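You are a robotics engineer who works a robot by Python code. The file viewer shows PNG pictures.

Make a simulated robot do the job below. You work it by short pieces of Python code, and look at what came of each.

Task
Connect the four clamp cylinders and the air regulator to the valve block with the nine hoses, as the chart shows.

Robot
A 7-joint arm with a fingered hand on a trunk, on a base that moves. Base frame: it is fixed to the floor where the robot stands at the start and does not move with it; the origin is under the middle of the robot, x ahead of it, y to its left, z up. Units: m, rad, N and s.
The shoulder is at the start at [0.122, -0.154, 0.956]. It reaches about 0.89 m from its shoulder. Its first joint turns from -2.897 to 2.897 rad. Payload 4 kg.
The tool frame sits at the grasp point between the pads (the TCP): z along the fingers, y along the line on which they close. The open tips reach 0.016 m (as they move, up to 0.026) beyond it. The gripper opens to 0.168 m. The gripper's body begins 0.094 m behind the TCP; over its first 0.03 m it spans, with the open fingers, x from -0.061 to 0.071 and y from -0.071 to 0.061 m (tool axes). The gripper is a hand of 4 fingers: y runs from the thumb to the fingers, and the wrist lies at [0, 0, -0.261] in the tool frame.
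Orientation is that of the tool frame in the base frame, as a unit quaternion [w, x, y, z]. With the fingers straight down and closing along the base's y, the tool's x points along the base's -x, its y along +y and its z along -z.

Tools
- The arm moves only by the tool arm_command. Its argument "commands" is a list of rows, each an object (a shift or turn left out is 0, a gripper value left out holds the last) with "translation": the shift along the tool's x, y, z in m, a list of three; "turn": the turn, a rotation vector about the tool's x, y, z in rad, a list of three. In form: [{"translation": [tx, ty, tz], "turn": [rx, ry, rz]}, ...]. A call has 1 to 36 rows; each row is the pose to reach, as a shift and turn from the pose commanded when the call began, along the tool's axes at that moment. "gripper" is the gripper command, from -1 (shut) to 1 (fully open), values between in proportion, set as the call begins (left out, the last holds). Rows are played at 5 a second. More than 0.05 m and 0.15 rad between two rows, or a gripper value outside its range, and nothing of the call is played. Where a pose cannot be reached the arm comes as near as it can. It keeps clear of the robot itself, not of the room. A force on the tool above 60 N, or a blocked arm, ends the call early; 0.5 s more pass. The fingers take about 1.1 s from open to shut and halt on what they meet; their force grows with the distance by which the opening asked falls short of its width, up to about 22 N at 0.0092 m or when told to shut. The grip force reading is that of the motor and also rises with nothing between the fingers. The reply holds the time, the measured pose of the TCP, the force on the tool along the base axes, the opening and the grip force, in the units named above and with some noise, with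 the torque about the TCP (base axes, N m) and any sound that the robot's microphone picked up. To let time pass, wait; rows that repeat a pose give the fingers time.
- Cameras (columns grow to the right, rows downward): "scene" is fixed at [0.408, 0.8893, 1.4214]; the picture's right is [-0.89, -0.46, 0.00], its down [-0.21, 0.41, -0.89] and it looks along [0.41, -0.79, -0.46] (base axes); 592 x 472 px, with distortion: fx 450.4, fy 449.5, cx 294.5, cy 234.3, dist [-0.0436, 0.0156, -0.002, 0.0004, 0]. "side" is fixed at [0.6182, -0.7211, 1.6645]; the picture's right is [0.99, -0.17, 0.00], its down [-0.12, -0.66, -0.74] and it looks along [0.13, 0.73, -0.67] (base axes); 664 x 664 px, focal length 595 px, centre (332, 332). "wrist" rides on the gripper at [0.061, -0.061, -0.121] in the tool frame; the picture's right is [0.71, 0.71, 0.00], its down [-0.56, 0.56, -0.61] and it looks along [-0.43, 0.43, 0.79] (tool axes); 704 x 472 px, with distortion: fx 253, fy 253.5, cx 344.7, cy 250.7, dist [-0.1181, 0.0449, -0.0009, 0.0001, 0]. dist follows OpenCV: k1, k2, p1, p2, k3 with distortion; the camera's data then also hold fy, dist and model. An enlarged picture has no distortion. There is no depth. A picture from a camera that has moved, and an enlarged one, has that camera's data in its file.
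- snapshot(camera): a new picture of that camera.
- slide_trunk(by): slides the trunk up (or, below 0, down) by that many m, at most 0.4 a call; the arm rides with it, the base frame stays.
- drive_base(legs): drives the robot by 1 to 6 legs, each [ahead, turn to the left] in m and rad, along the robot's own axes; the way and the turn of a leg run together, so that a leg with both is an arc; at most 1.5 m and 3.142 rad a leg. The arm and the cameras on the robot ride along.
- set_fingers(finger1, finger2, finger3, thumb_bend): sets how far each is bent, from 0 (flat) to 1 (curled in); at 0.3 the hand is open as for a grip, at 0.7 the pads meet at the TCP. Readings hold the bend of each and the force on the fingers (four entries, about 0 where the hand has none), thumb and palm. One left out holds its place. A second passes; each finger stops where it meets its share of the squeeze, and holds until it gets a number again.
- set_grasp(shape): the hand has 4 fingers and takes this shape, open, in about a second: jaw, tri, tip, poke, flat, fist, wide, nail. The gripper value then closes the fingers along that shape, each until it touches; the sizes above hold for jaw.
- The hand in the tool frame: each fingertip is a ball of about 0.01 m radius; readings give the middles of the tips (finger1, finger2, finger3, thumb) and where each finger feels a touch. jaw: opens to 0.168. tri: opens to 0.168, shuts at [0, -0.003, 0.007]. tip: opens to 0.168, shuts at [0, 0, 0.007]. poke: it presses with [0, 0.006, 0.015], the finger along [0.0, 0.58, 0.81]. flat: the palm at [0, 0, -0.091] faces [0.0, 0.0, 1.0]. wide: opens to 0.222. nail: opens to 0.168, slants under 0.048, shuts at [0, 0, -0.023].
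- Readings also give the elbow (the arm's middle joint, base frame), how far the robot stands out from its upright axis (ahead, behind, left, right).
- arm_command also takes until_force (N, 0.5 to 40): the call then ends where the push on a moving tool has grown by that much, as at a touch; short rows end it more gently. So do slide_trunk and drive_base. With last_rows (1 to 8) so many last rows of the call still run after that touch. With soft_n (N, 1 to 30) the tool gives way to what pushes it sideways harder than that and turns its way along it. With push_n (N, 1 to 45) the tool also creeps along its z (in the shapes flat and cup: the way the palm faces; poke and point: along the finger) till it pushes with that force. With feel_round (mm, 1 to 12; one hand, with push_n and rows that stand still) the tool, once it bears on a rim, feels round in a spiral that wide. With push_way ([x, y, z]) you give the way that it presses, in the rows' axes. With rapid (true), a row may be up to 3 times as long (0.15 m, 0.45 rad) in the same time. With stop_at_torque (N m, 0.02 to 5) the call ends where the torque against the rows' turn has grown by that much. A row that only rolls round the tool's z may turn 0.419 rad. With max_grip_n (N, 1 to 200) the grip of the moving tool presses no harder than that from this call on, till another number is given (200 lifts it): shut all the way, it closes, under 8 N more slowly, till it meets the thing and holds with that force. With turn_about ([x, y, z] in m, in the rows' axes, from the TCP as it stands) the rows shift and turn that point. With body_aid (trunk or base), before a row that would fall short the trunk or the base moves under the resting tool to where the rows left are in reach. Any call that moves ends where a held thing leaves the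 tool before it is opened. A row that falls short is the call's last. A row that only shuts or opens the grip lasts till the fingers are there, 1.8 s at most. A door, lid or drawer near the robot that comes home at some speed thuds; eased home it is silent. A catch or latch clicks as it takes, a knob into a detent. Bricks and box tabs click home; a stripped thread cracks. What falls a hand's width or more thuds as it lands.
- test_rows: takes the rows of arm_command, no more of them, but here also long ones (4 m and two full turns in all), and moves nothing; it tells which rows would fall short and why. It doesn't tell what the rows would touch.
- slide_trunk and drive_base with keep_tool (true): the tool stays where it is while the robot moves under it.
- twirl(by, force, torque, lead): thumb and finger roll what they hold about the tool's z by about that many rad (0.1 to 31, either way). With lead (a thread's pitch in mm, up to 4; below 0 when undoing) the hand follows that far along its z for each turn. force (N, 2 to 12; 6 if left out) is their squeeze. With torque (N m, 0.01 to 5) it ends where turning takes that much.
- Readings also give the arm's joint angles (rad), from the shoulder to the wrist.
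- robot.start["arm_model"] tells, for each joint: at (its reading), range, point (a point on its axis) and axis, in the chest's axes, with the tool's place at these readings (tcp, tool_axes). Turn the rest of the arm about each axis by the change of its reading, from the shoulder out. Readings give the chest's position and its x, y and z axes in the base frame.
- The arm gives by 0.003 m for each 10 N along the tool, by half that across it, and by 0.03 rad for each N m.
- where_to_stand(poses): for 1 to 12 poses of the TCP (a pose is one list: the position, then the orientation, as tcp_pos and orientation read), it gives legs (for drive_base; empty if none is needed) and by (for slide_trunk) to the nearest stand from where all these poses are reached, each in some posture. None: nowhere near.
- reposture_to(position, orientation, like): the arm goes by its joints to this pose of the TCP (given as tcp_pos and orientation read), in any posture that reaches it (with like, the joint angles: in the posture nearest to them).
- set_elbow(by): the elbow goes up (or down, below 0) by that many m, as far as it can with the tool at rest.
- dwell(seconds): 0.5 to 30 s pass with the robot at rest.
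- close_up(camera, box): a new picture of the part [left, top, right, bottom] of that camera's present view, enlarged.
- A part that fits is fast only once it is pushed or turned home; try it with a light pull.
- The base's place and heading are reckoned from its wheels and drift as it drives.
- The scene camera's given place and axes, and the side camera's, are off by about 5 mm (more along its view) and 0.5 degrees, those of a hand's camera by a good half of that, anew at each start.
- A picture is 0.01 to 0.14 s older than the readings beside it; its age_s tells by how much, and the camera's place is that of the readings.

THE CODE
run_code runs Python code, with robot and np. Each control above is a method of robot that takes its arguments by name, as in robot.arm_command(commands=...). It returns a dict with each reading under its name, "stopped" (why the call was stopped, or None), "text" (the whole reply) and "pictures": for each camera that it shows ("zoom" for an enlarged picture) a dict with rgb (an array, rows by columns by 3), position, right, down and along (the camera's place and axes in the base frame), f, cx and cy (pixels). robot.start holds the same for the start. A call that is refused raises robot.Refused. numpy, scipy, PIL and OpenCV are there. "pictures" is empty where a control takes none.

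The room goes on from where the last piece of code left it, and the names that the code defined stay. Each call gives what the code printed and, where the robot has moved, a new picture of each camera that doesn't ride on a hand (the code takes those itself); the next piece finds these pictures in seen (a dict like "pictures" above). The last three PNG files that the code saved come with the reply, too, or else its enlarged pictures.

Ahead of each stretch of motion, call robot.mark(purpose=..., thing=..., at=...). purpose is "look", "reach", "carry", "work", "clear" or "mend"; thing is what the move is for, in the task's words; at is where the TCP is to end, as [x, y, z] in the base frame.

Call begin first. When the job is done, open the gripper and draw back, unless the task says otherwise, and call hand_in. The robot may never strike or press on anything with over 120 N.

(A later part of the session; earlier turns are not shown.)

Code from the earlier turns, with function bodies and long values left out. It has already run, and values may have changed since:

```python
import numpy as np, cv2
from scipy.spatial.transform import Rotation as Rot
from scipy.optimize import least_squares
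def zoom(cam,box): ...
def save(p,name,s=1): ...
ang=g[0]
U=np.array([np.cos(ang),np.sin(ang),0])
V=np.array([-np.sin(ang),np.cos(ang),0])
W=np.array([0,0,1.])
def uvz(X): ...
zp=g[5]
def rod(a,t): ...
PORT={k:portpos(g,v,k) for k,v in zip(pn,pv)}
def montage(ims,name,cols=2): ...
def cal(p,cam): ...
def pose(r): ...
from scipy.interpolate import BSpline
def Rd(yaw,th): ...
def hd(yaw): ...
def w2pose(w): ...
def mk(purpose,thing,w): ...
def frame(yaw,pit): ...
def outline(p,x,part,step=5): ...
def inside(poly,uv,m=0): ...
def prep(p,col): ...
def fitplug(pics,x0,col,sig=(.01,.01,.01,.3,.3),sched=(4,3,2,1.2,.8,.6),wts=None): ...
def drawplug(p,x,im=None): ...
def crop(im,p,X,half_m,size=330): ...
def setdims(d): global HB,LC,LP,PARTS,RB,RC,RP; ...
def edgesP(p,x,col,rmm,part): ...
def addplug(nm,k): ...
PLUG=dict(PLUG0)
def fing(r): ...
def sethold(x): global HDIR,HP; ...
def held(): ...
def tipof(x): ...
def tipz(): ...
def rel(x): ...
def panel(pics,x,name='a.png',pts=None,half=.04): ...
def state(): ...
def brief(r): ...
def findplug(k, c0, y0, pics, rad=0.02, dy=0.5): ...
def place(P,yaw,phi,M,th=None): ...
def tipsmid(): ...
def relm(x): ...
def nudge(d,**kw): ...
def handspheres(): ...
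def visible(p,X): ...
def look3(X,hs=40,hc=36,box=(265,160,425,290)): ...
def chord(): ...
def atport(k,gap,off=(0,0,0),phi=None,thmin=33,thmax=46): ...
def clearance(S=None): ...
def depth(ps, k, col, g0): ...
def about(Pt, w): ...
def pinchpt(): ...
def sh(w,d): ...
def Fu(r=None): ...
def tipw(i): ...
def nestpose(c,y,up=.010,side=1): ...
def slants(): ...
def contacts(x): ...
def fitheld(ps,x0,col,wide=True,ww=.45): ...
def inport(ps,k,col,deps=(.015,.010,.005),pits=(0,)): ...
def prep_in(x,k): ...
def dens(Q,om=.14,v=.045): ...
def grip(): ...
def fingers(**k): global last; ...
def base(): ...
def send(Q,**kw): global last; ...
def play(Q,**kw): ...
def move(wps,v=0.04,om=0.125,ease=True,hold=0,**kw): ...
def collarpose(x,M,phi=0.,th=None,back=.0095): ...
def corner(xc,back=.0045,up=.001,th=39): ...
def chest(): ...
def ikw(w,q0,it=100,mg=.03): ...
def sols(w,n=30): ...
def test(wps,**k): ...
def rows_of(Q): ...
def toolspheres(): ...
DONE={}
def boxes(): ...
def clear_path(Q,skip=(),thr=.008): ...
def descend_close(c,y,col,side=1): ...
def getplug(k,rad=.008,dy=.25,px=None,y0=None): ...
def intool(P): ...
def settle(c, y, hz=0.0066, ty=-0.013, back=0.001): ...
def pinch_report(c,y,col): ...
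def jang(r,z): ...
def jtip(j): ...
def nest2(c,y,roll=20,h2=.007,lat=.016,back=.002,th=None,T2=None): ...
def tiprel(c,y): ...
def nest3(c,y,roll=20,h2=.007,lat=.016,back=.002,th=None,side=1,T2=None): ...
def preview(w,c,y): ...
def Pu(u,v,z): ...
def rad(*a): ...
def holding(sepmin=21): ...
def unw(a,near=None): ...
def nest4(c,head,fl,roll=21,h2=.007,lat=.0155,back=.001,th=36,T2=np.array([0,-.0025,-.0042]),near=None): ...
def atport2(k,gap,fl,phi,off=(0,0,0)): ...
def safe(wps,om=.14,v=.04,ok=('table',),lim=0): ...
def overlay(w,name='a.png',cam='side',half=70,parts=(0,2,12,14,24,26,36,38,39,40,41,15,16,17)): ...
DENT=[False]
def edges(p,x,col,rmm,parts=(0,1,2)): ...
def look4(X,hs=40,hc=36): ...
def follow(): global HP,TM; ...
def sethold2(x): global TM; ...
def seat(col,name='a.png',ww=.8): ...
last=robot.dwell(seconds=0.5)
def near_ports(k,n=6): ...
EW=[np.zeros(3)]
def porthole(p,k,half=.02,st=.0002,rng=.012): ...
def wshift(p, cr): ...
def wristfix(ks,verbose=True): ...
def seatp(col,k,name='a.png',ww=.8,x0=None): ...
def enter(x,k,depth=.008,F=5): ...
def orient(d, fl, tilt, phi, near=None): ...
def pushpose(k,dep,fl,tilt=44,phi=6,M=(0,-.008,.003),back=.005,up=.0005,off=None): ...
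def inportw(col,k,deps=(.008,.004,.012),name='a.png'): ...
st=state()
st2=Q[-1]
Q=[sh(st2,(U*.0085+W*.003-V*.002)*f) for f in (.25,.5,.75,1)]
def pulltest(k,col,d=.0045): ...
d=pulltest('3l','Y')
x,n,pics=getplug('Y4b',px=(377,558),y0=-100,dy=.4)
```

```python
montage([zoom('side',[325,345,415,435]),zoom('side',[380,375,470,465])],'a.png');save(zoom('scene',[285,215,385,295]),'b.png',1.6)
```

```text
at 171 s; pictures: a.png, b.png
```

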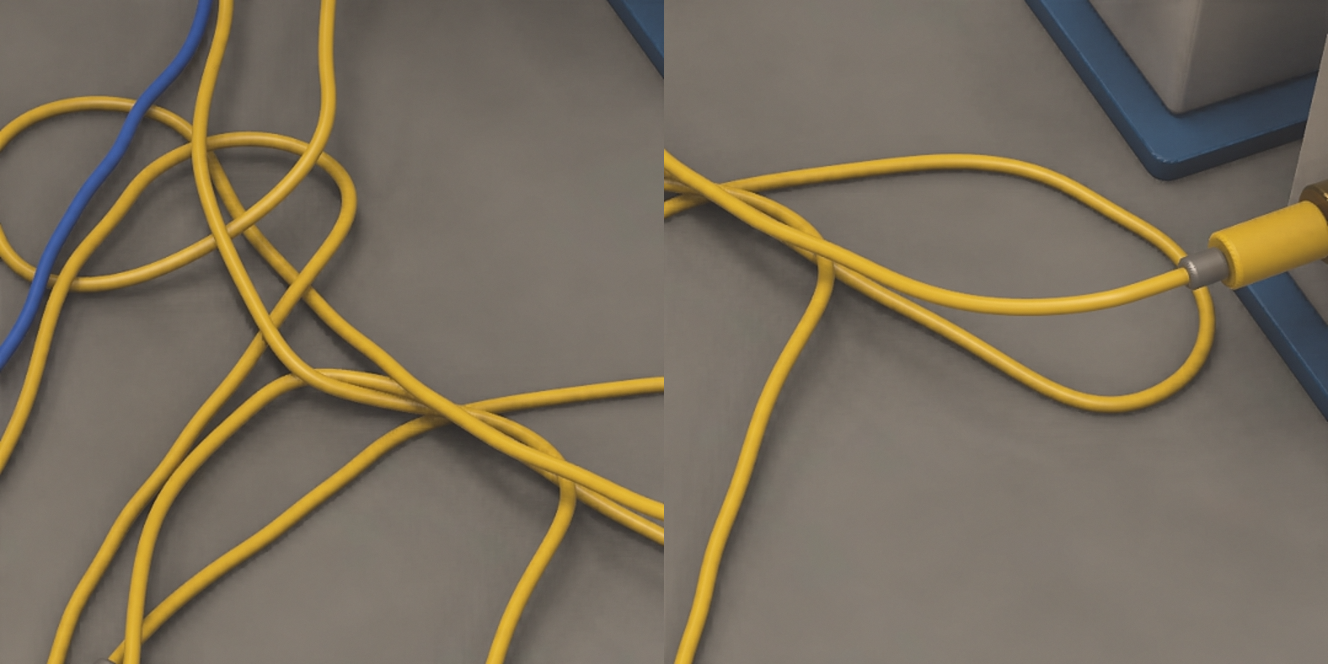

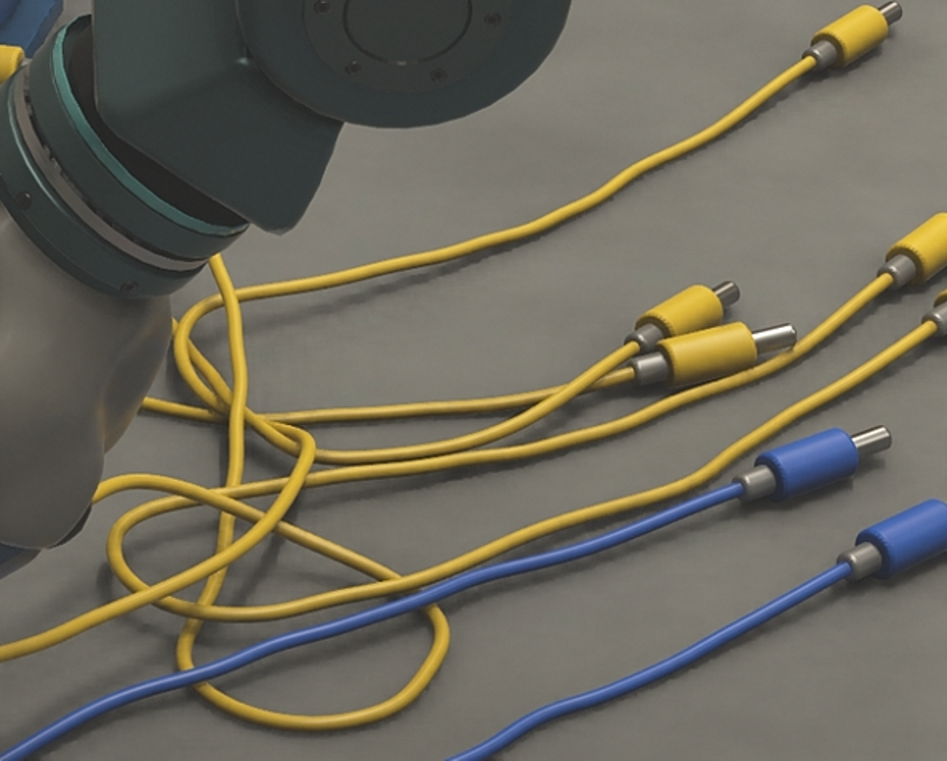

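```python
T2n=np.array([0,-.003,-.0039]);T4n=np.array([0,-.0388,.0068])
def nest5(c,head,fl,tilt=36,h2=.0068,dh=.0013,lat=.0155,back=.0055,near=None,T2=None,T4=None,dyaw=0):
    T2=T2n if T2 is None else T2;T4=T4n if T4 is None else T4;d=hd(head+np.radians(dyaw))
    def Rof(ph): v=orient(d,fl,tilt,ph,near);return v,Rd(*v)@rod(np.array([1.,0,0]),np.radians(ph))
    ph=least_squares(lambda p:[1e3*((Rof(p[0])[1]@(T4-T2))[2]-dh)],[18.]).x[0];v,R=Rof(ph)
    return place(c+np.cross(W,hd(head))*lat*(-1)**fl+W*h2-hd(head)*back,v[0],np.radians(ph),T2,v[1])
def leave():
    st=state();w=sh(st,W*.016-U*.010);w2=sh(st,W*.05-U*.055);return [w,w2]
c,y=PLUG['Y4b'];c=c.copy();c[2]=zp;fl=0
w=nest5(c,y,fl);print(np.degrees(w[3:6]));w1=sh(w,W*.006);wa=sh(w,W*.06);wa[4]*=.85
wm=(state()+wa)/2;wm[:3]=Pu(.74,-.22,.95)
mk('clear','yellow hose plug in valve 3 lower port',leave()[1])
fingers(finger2=.71,thumb_bend=.56)
wps=leave()+[wm,wa,sh(w,W*.016)];print(safe(wps,om=.14,v=.045))
```

```text
[-93.3245  34.4779  19.0594]
  ff [0.0, 3.3, 0.0, 0.2, 0.0, 0.0] bend [0.88, 0.72, 1.0, 0.55] slant [44, 27] sep 50.9 chord None tips [[7.6, 2.6], [-43.1, 7.3]] touch-tip [[-2.8, 20.9, -9.1], None]
(17, 'every row is in reach') {'plug 3l': (7.9, 'row', 0, 'part', 12)}
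True
at 172 s; pictures: scene, side
```

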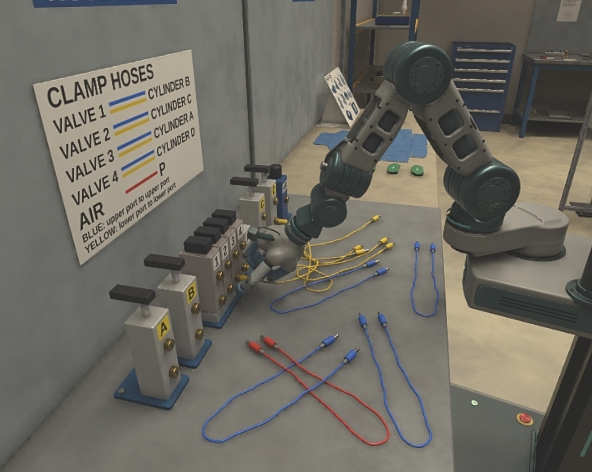

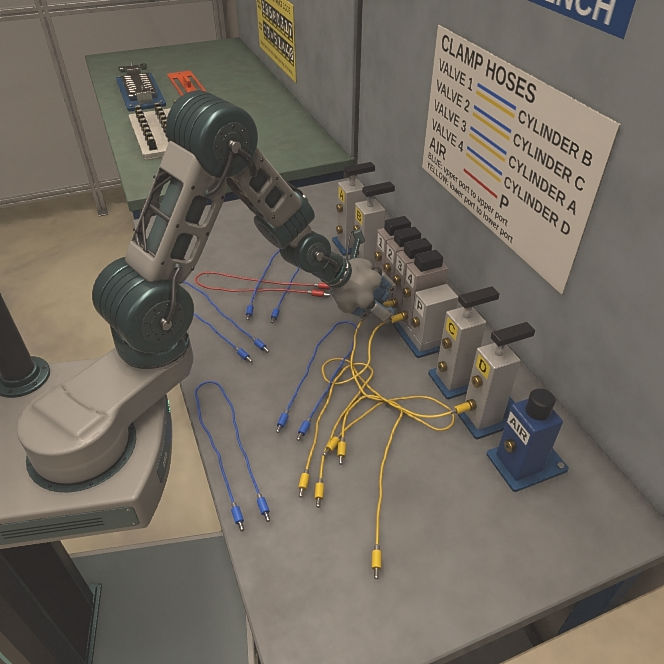

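```python
def path2(st,wps,v=0.045,om=0.14,ease=(True,True)):
    P=np.array([st]+list(wps));n=len(P);k=min(2,n-1)
    t=np.r_[[0]*k,np.linspace(0,1,n-k+1),[1]*k];ss=np.linspace(0,1,400);Q=BSpline(t,P,k)(ss);ps=[w2pose(w) for w in Q]
    c=np.r_[0,np.cumsum([max(np.linalg.norm(b[0]-a[0])/v,np.linalg.norm(Rot.from_matrix(a[1].T@b[1]).as_rotvec())/om,1e-9) for a,b in zip(ps,ps[1:])])];L=c[-1]
    a=[.45,.75] if ease[0] else [];b=[.75,.5,.25] if ease[1] else [];m=max(0,int(np.ceil(L-sum(a)-sum(b))));stp=np.r_[a,np.ones(m),b]
    return list(BSpline(t,P,k)(np.interp(np.cumsum(stp)/stp.sum()*L,c,ss)))
def check(Q,ok=('table',),lim=0,skip=0):
    rw=rows_of(Q)
    if len(rw)>36: rw=[rw[int(round(i))] for i in np.linspace(len(rw)/36-1,len(rw)-1,36).clip(0)]
    t=robot.test_rows(commands=rw)['text'].split('\nfingertips')[0][:300];cp=clear_path(Q[skip:]);print(len(Q),t,{k:(v[0],v[2]+skip,v[4]) for k,v in cp.items()})
    return t.startswith('every row') and all(d[0]>lim or k in ok for k,d in cp.items())
def run(Q,**kw):
    for ch in np.array_split(np.array(Q),int(np.ceil(len(Q)/36))):
        send(ch,**kw)
        if last['stopped']: break
    brief(last)
def depart(wps,**k):
    st=state();pre=[sh(st,W*.005-U*.002),sh(st,W*.015-U*.008)]
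    return pre+path2(pre[-1],[sh(st,W*.05-U*.05)]+wps,**k)
def hover_report(c,y,col,name='a.png'):
    ps=look4(c);x,n=fitheld(ps,np.r_[c,y,0],col,False,ww=.3);print('plug moved',uvz(x[:3]-c)*1e3,np.degrees(x[3]-y).round(1),n,'tips',tiprel(c,y));panel(ps,x,name);return ps,x
Q=depart([wm,wa,sh(w,W*.008)])
mk('reach','other plug of the yellow hose',w)
if check(Q,skip=2):
    run(Q);fingers(finger2=.775,thumb_bend=.56);ps,x=hover_report(c,y,'Y')
```

```text
19 every row is in reach {'table': (0.7, 18, 12)}
t 176.3 G uvz [ 0.6734 -0.4806  0.8329] yaw/tilt/roll [-94.1  34.2  18.7] F [0.5, -0.7, 2.2]  q [ 0.26 -0.34  0.76  1.92  0.74  0.78 -0.2 ]
  ff [0.0, 0.0, 0.1, 0.0, 0.0, 0.0] bend [0.88, 0.76, 1.0, 0.57] slant [49, 28] sep 38.6 chord None tips [[-1.7, -0.9], [-39.4, 7.6]] touch-tip [None, None]
plug moved [ 0.0644 -0.     -0.821 ] -0.0 [112, 40, 27] tips [[-0.8, 13.0, 12.6], [4.0, -25.2, 15.9]]
at 177 s; pictures: scene, side, a.png
```

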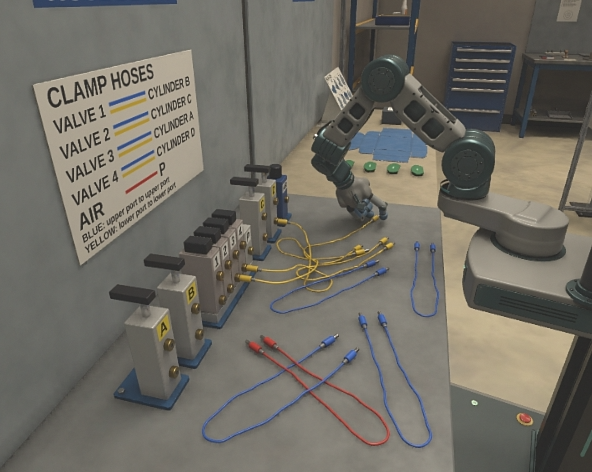

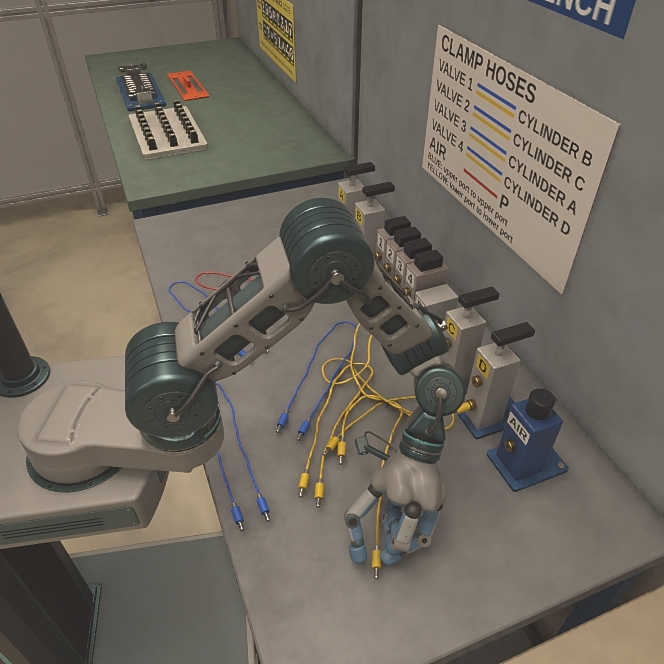

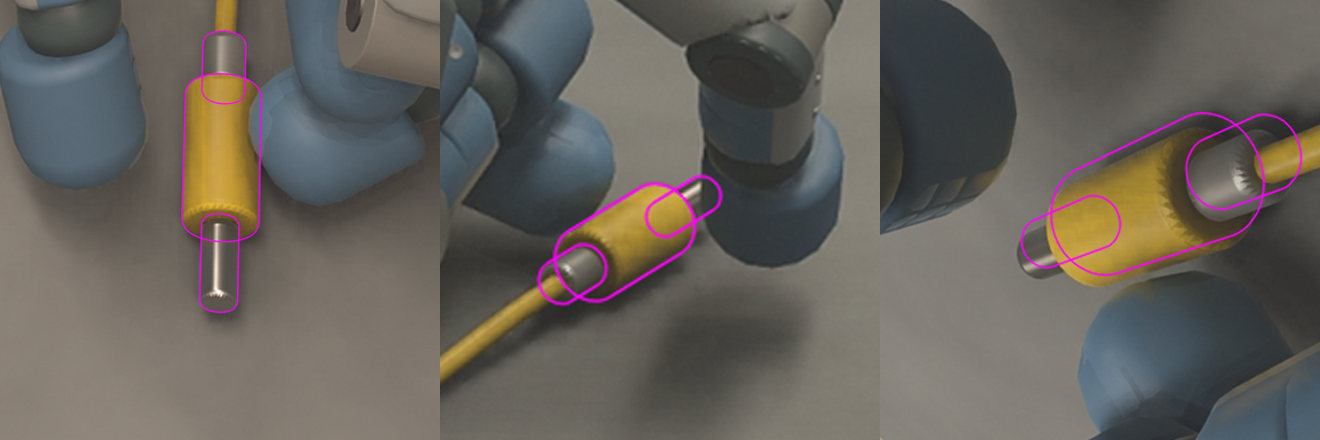

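```python
def closeon(c,y,fl,col,f2=.80,tb=.64,**k):
    ft=np.array(last['fingertips']);w=nest5(c,y,fl,T2=ft[1],T4=ft[3],near=state()[3],**k);print('pose',np.degrees(w[3:6]).round(1))
    move([w],v=.004,om=.05,ease=False,until_force=2.5);print('tips',tiprel(c,y),last['finger forces'],Fu(),np.round(np.array(last['fingertips'])[[1,3],1:]*1e3,1).tolist())
def squeeze(c,y,col,f2=.80,tb=.64):
    fingers(finger2=f2,thumb_bend=tb);ps=look4(c);DENT[0]=True;x,n=fitheld(ps,np.r_[c,y,0],col,False,ww=.4);DENT[0]=False
    print('F',Fu(),'plug moved',(uvz(x[:3]-c)*1e3).round(1),np.degrees(x[3:]-[y,0]).round(1),n,'tips',tiprel(x[:3],y),contacts(x));sethold2(x);panel(ps,x);return ps,x
closeon(c,y,fl,'Y',h2=.0063,dh=.0018)
```

```text
pose [-95.1  34.9  15.9]
t 178.4 G uvz [ 0.6785 -0.477   0.8247] yaw/tilt/roll [-95.1  35.2  16.1] F [0.8, -0.1, -0.3]  q [ 0.24 -0.35  0.77  1.94  0.72  0.73 -0.14]
tips [[-6.0, 15.4, 4.7], [-1.0, -22.8, 6.6]] [0.0, 0.0, 0.0, 0.0, 0.0, 0.0] [ 0.8 -0.3 -0.3] [[-1.7, -0.9], [-39.4, 7.6]]
at 178 s; pictures: scene, side
```

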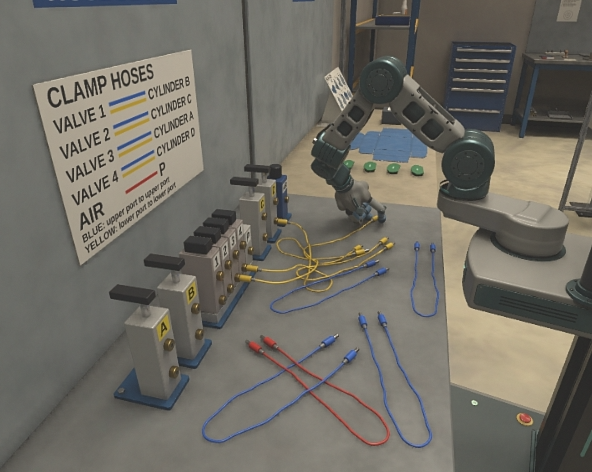

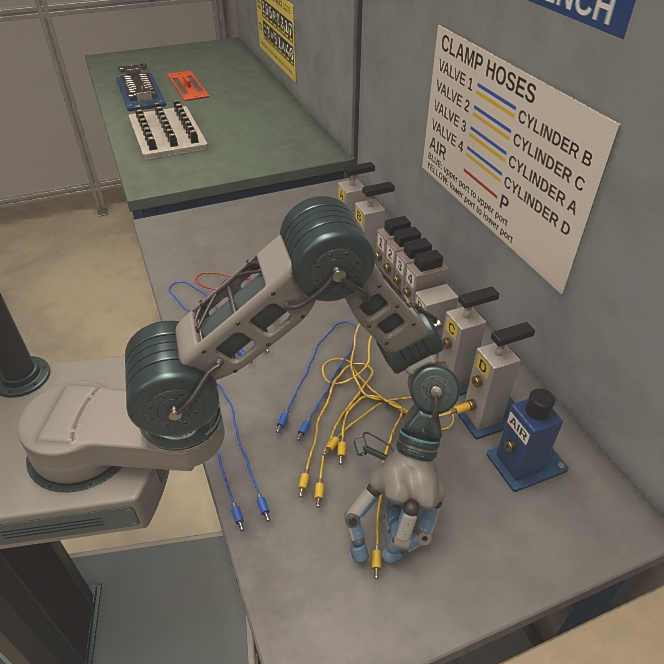

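```python
ps,x=squeeze(c,y,'Y');print(HP,HDIR)
```

```text
ff [0.0, 12.2, 0.1, 0.0, 14.3, 0.0] bend [0.88, 0.75, 1.0, 0.64] slant [51, 36] sep 23.8 chord 12.6 tips [[-0.4, -2.3], [-22.4, 6.7]] touch-tip [[2.4, -4.5, 6.0], [1.0, 5.6, 1.1]]
F [-1.1  0.7  3. ] plug moved [ 1.2  0.6 -1.2] [ -7.6 -18.7] [11, 3, 18] tips [[-6.6, 15.3, 8.7], [-1.5, -7.8, 6.5]] [{'ax': (-7.0), 'rad': (8.8), 'ang': 10}, {'ax': (-2.4), 'rad': (4.4), 'ang': 48}]
[ 0.0017 -0.0133  0.0113] [-0.5533 -0.0438  0.8318]
at 180 s; pictures: scene, side, a.png
```

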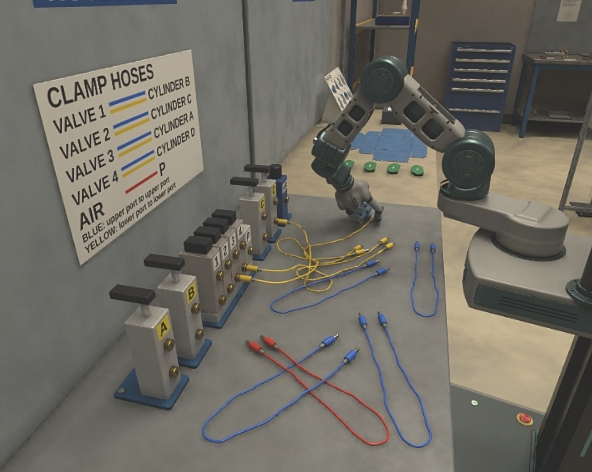

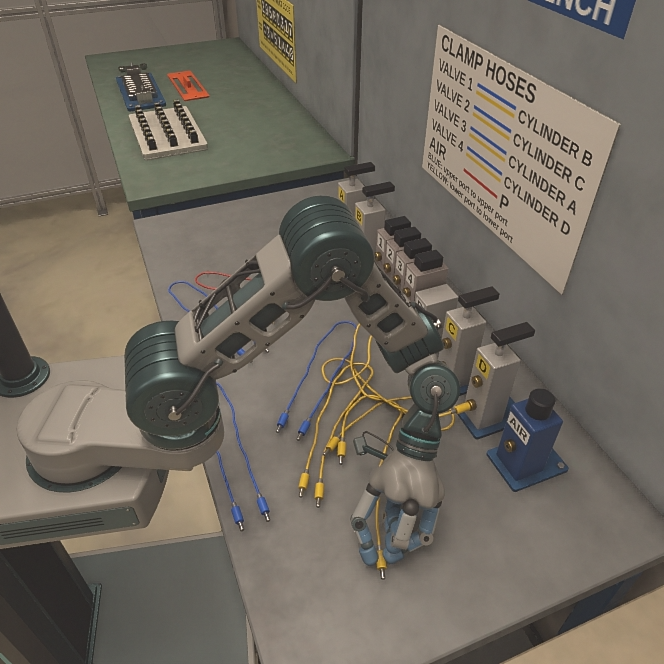

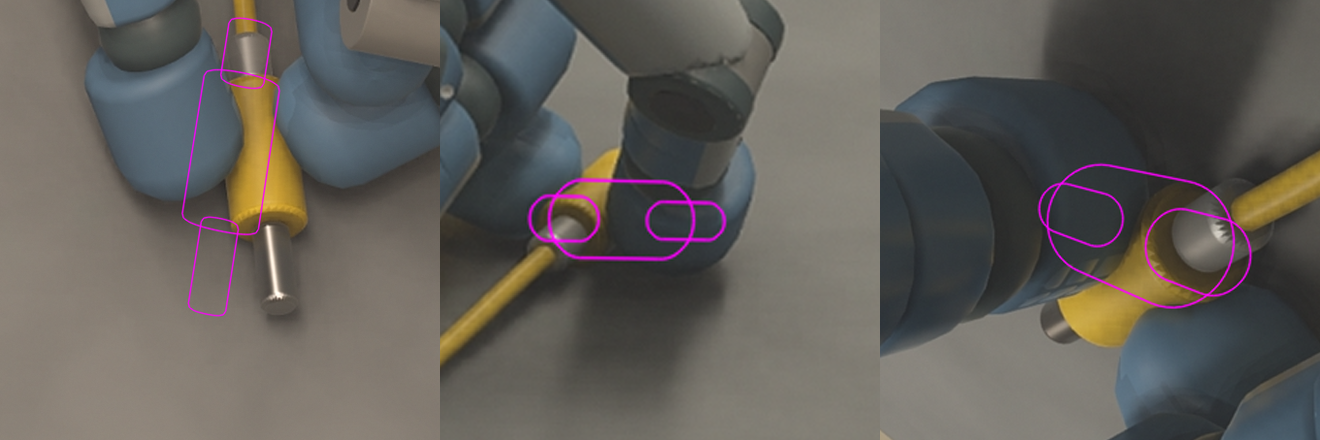

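```python
def gripfit(c,y,col):
    tp,tR=pose(last);M=tp+tR@tipsmid()[0];l=np.cross(W,hd(y));c1=c+l*((M-c)@l)
    ps=look4(c1);DENT[0]=True;res=[fitplug(ps,np.r_[c1,y+dy,0],col,sig=(.004,.004,.001,.2,.06),sched=(3,2,1.4,1,.7,.5),wts=[1,1,.4]) for dy in(0,.14,-.14)];DENT[0]=False
    x,n=max(res,key=lambda t:np.dot(t[1],[1,1,.4]))
    print('F',Fu(),'plug moved',(uvz(x[:3]-c)*1e3).round(1),np.degrees(x[3:]-[y,0]).round(1),n,'tips',tiprel(x[:3],x[3]),contacts(x));sethold2(x);print('HP',HP,'HDIR',HDIR);panel(ps,x);return ps,x
def squeeze(c,y,col,f2=.80,tb=.64):
    fingers(finger2=f2,thumb_bend=tb);return gripfit(c,y,col)
ps,x=gripfit(c,y,'Y')
```

```text
F [-1.1  0.7  3. ] plug moved [ 5.4 -3.  -0.4] [ 8.1 -0.2] [50, 12, 22] tips [[-6.5, 10.9, 7.9], [-4.7, -12.7, 5.7]] [{'ax': (-5.7), 'rad': (5.6), 'ang': 29}, {'ax': (-4.1), 'rad': (8.2), 'ang': 21}]
HP [-0.0005 -0.0082  0.0104] HDIR [-0.8127  0.1427  0.5649]
at 180 s; pictures: a.png
```

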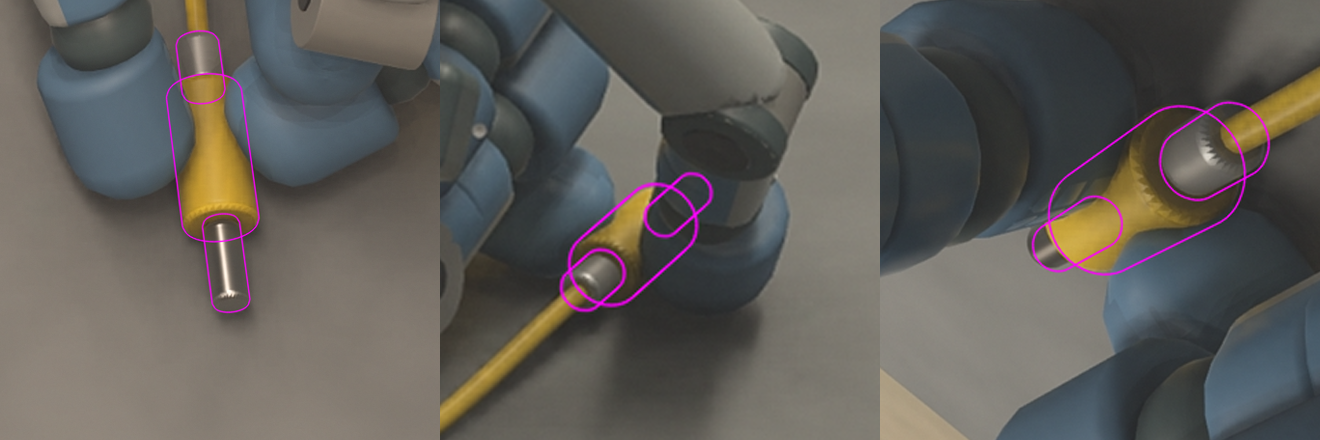

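```python
fingers(finger2=.775,thumb_bend=.575)
ps=look4(x[:3]);x,n=fitheld(ps,x,'Y',False,ww=.3);c=x[:3].copy();c[2]=zp;y=x[3];print(n,np.degrees(y),tiprel(c,y))
ft=np.array(last['fingertips']);w=nest5(c,y,fl,T2=ft[1],T4=ft[3],near=state()[3],h2=.0045,dh=.0005,lat=.0142,back=.004,dyaw=-5);print(np.degrees(w[3:6]))
Q=[sh(w,W*d) for d in(.002,.001,0,-.001,-.002)]
send(Q,until_force=1.5);brief(last);print('tips',tiprel(c,y),last['finger forces'],Fu(),last['touch'])
```

```text
ff [0.0, 0.0, 0.0, 0.0, 0.1, 0.0] bend [0.88, 0.77, 1.0, 0.56] slant [52, 31] sep 36.3 chord None tips [[-2.6, -3.3], [-37.6, 6.0]] touch-tip [None, None]
[92, 31, 89] -98.50808813165324 [[-3.3, 13.4, 6.7], [-3.1, -22.9, 6.3]]
[-93.2107  34.6882  17.7052]
t 182.4 G uvz [ 0.6796 -0.4757  0.8217] yaw/tilt/roll [-93.3  35.   17.6] F [0.6, -0.5, 1.1]  q [ 0.24 -0.35  0.79  1.92  0.73  0.74 -0.17]
  >> ["stopped in row 5: the force on the tool changed by as much as was asked; the commanded pose now lies on the row's line, as far along as the tool got"]
tips [[-5.9, 12.6, 4.4], [-2.6, -20.8, 4.4]] [0.0, 0.5, 0.1, 0.0, 0.1, 0.1] [ 0.5 -0.6  1.1] [None, [0.0045, -0.0046, 0.0027], None, None]
at 182 s; pictures: scene, side, 695_zoom.png, 696_zoom.png, 697_zoom.png
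```

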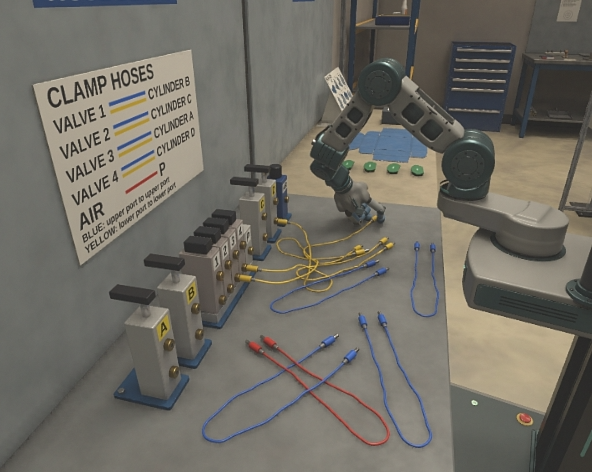

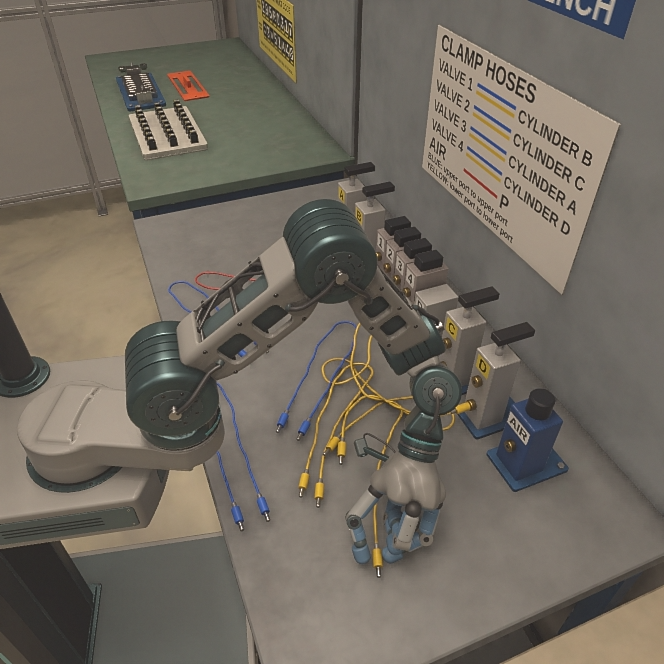

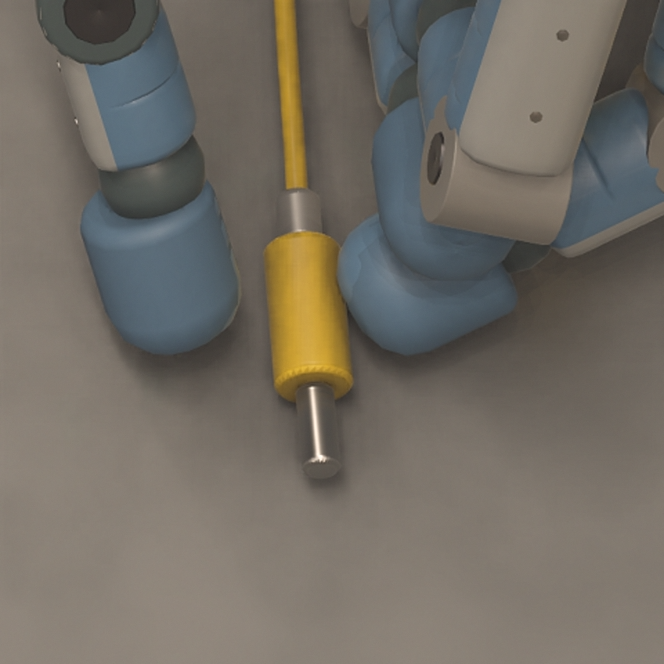

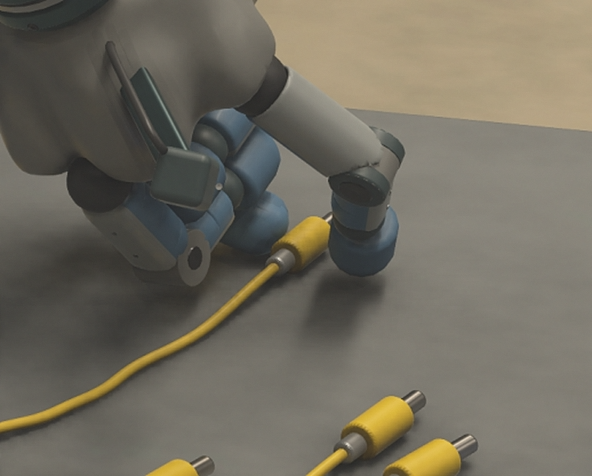

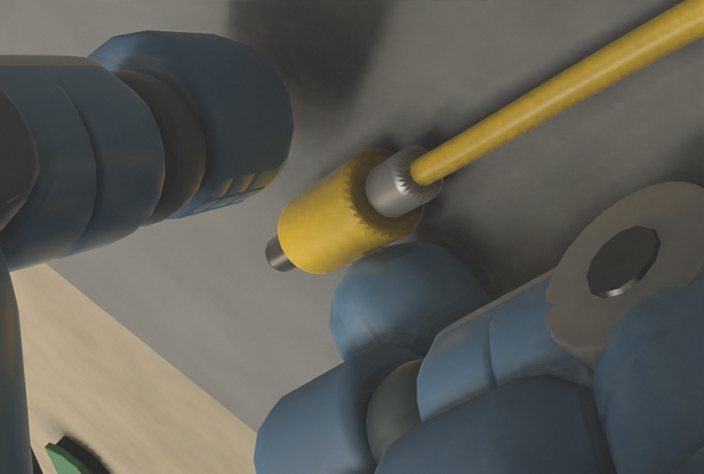

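```python
ps,x=squeeze(c,y,'Y',.80,.64)
```

```text
ff [0.0, 13.2, 0.0, 0.0, 23.0, 0.1] bend [0.88, 0.77, 1.0, 0.64] slant [55, 34] sep 25.8 chord 18.0 tips [[-3.2, -6.1], [-25.1, 7.6]] touch-tip [[3.7, -2.1, 9.4], [3.2, 3.9, 4.1]]
F [-2.8  1.6  8.8] plug moved [ 0.7 -0.7 -0.9] [ 4.4 -0.4] [53, 10, 18] tips [[-6.0, 10.6, 10.5], [-2.2, -14.5, 5.5]] [{'ax': (-4.3), 'rad': (5.8), 'ang': 16}, {'ax': (-1.9), 'rad': (12.1), 'ang': -3}]
HP [ 0.001  -0.0095  0.0086] HDIR [-0.8147  0.1634  0.5563]
at 184 s; pictures: scene, side, a.png
```

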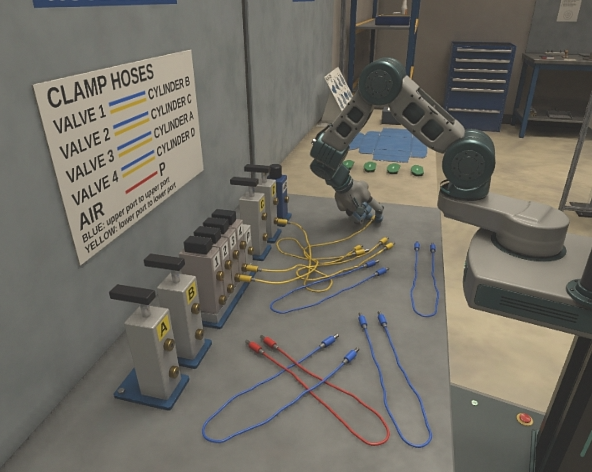

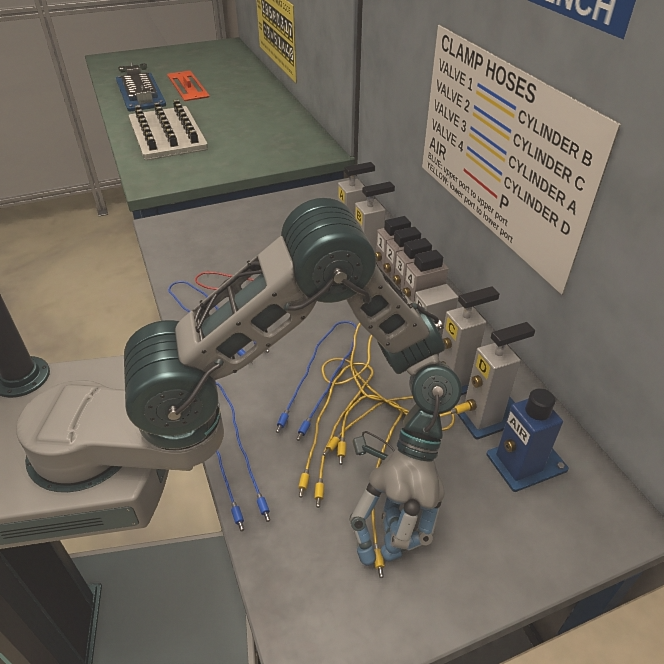

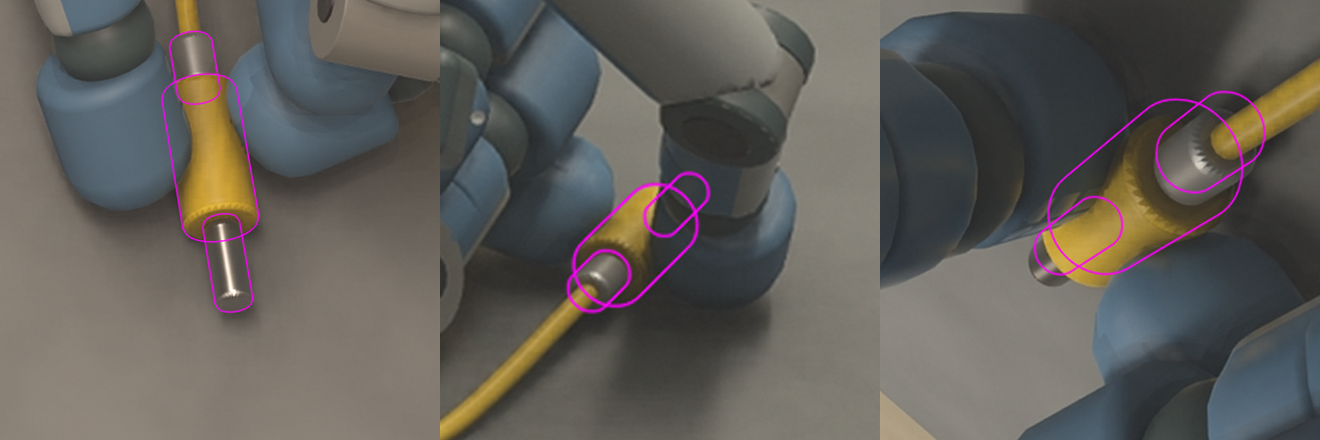

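```python
k='Al'
for ph in (18,12,6):
    w=atport2(k,-.009,fl,ph);print(ph,np.degrees(w[3:6]).round(1),{a:(v[0],v[4]) for a,v in clear_path([w],thr=.005).items()})
we=atport2(k,.014,fl,15);wa=sh(we,-U*.05+W*.02);st=state()
pre=[sh(st,W*.004),sh(st,W*.014)]
def mid(u,v,z,f): w=st+(we-st)*f;w[:3]=Pu(u,v,z);return w
Q=pre+path2(pre[-1],[mid(.68,-.45,.90,.05),mid(.69,-.25,.97,.45),mid(.70,.05,.98,.9),mid(.73,.27,.95,1),wa,we],v=.04)
mk('carry','yellow hose plug to cylinder A lower port',we);print(check(Q,skip=2))
```

```text
18 [12.9 35.4 18. ] {}
12 [ 9.4 35.4 12. ] {}
6 [ 6. 35.  6.] {'port Au': (3.1, 26)}
29 would fall short: row 26, 27, 28, 29 (row 26: the arm can't take that pose from this posture; short by 0.016 m and 0.0 rad; no clear posture reaches the last pose from here; it does with the base 0.2 m ahead and 0.0 to the left; it does with the tool turned by [0.209, 0.035, 0.157] rad about the bas {}
False
at 184 s; pictures: scene, side
```

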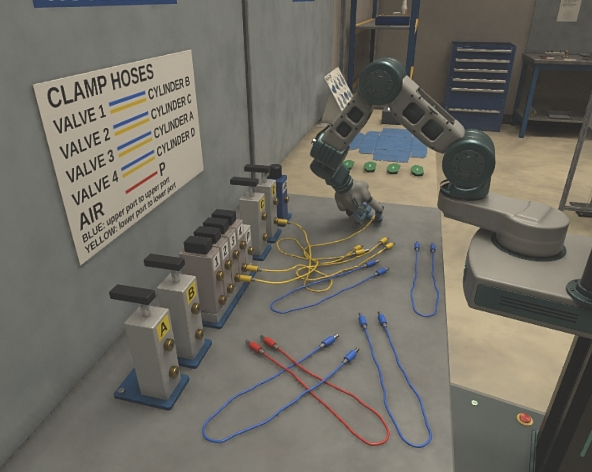

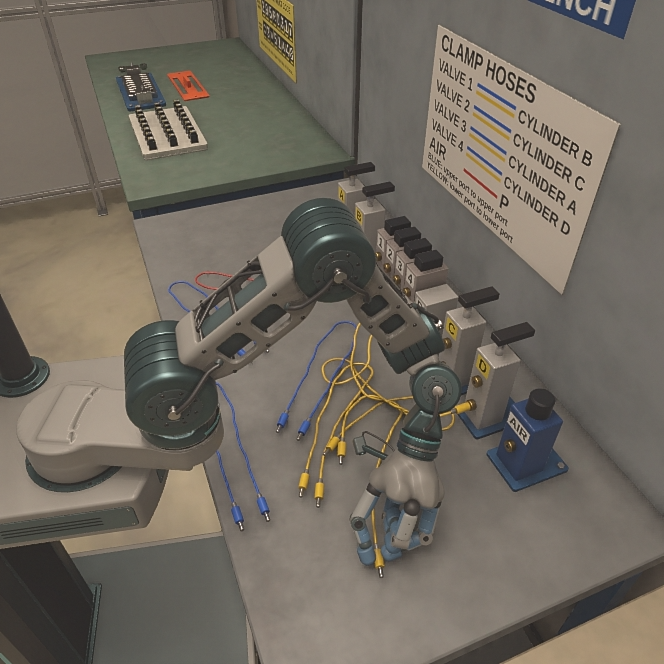

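```python
def reachtxt(w,via=None):
    Q=(via or [])+[w];rw=rows_of(Q);return robot.test_rows(commands=rw)['text'].split('\nfingertips')[0][:230]
via=[mid(.69,-.25,.97,.45),mid(.70,.05,.98,.9)]
for ph in (8,0,-8,-16):
    w=atport2(k,-.012,fl,ph);print(ph,np.degrees(w[3:6]).round(1),{a:(v[0],v[4]) for a,v in clear_path([atport2(k,-.009,fl,ph)],thr=.005).items()},reachtxt(w,via))
for ph in (4,-4,-12):
    w=pushpose(k,.028,0,44,ph,off=np.zeros(3),back=.008);print('push',ph,reachtxt(w,via))
print(last['text'][-520:])
```

```text
8 [ 7.1 35.1  8. ] {'port Au': (3.8, 26)} would fall short: row 3 (row 3: the arm can't take that pose from this posture; short by 0.04 m and 0.017 rad; no clear posture reaches the last pose from here; it does with the base 0.1 m ahead and 0.0 to the left; it does with t
0 [ 2.6 34.3  0. ] {'port Au': (1.9, 26)} every row is in reach
-8 [-1.9 33.  -8. ] {'port Au': (1.9, 26)} every row is in reach
-16 [ -6.1  31.  -16. ] {'port Au': (1.9, 26)} every row is in reach
push 4 every row is in reach
push -4 every row is in reach
push -12 every row is in reach
, -0.0261], [-0.0003, -0.0032, -0.0061], [0.0236, 0.0, -0.054], [-0.0001, -0.0251, 0.0076]]
touch: [-, [0.0034, -0.0053, 0.0033], -, [0.0031, -0.0212, 0.0117]]
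joint angles: [0.243, -0.354, 0.791, 1.92, 0.738, 0.752, -0.183]
elbow: [0.7047, -0.1479, 1.2621]
trunk travel left (down, up): [-0.585, 0.005]
robot x, y, heading: [0.2731, -0.1271, -0.014]
stands out: [0.633, 0.258, 0.267, 0.267]
chest position: [0.2736, -0.1243, 1.1009]
chest axes: [[0.9999, -0.014, 0.001], [0.014, 0.9999, -0.0004], [-0.001, 0.0004, 1.0]]
at 184 s; pictures: scene, side
```

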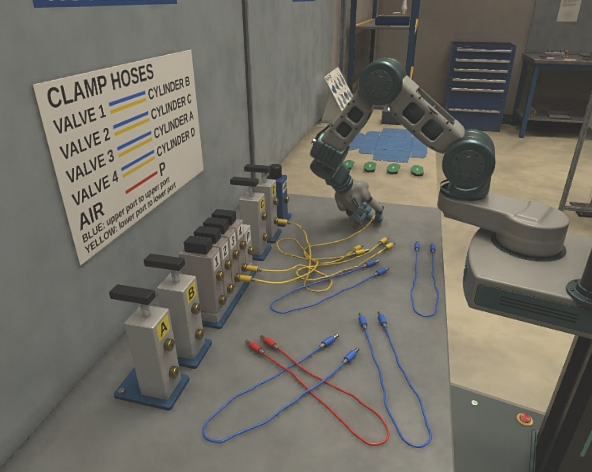

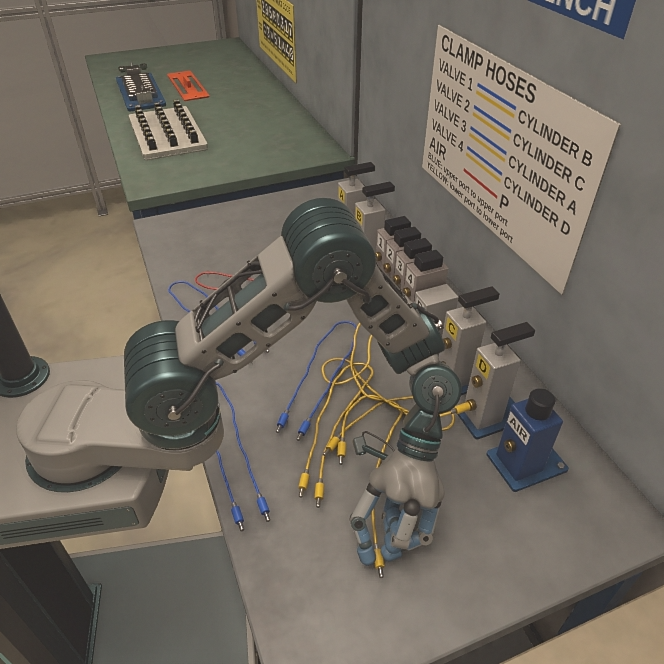

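```python
PHI=-8
we=atport2(k,.014,fl,PHI);wa=sh(we,-U*.05+W*.02);st=state()
pre=[sh(st,W*.004),sh(st,W*.014)]
Q=pre+path2(pre[-1],[mid(.68,-.45,.90,.05),mid(.69,-.25,.97,.45),mid(.70,.05,.98,.9),mid(.74,.26,.95,1),wa,we],v=.04)
mk('carry','yellow hose plug to cylinder A lower port',we)
if check(Q,skip=2):
    run(Q);grip()
    if holding(19): ps,x=seatp('Y',k)
```

```text
28 every row is in reach {}
t 188.6 G uvz [0.729  0.1935 0.9553] yaw/tilt/roll [-4.5 33.7 -6.9] F [-0.2, 0.5, 0.8]  q [-0.43 -1.19  0.46  1.8   0.77  0.64 -0.47]
  >> ['heard: thud', 'stopped in row 23: the held thing left the tool; the commanded pose is now the measured one']
  ff [0.1, 0.0, 0.0, 0.1, 0.1, 0.1] bend [0.88, 0.78, 1.0, 0.65] slant [56, 36] sep 22.1 chord None tips [[-4.9, -7.2], [-21.6, 7.2]] touch-tip [None, None]
at 189 s; pictures: scene, side
```

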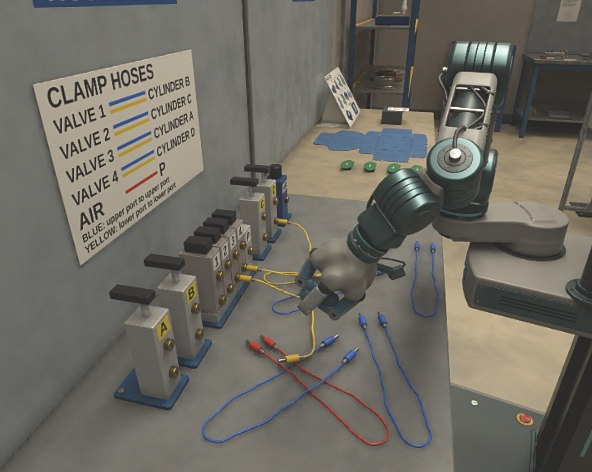

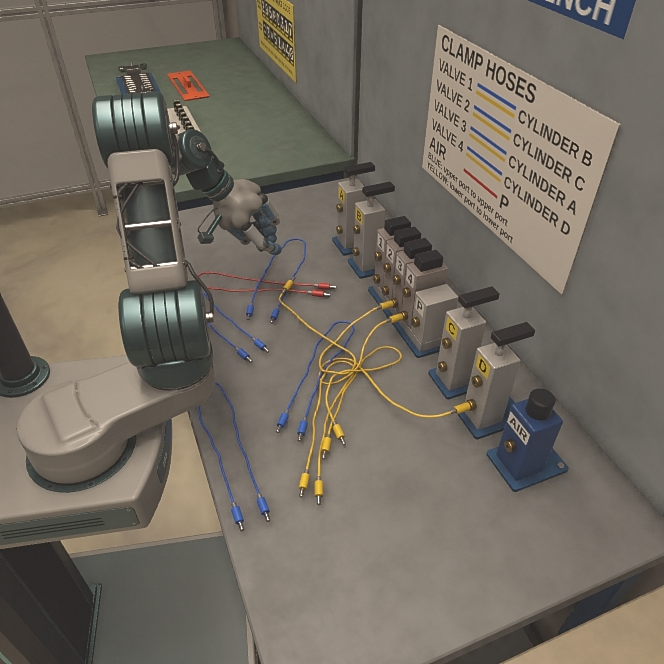

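```python
pS=cal(seen['side'],'side')
save(zoom('side',[300,300,420,420]),'a.png',1.4);save(zoom('side',[220,220,480,480]),'b.png',1.4);save(robot.snapshot(camera='wrist')['pictures']['wrist'],'c.png',1.4)
```

```text
at 189 s; pictures: a.png, b.png, c.png
```

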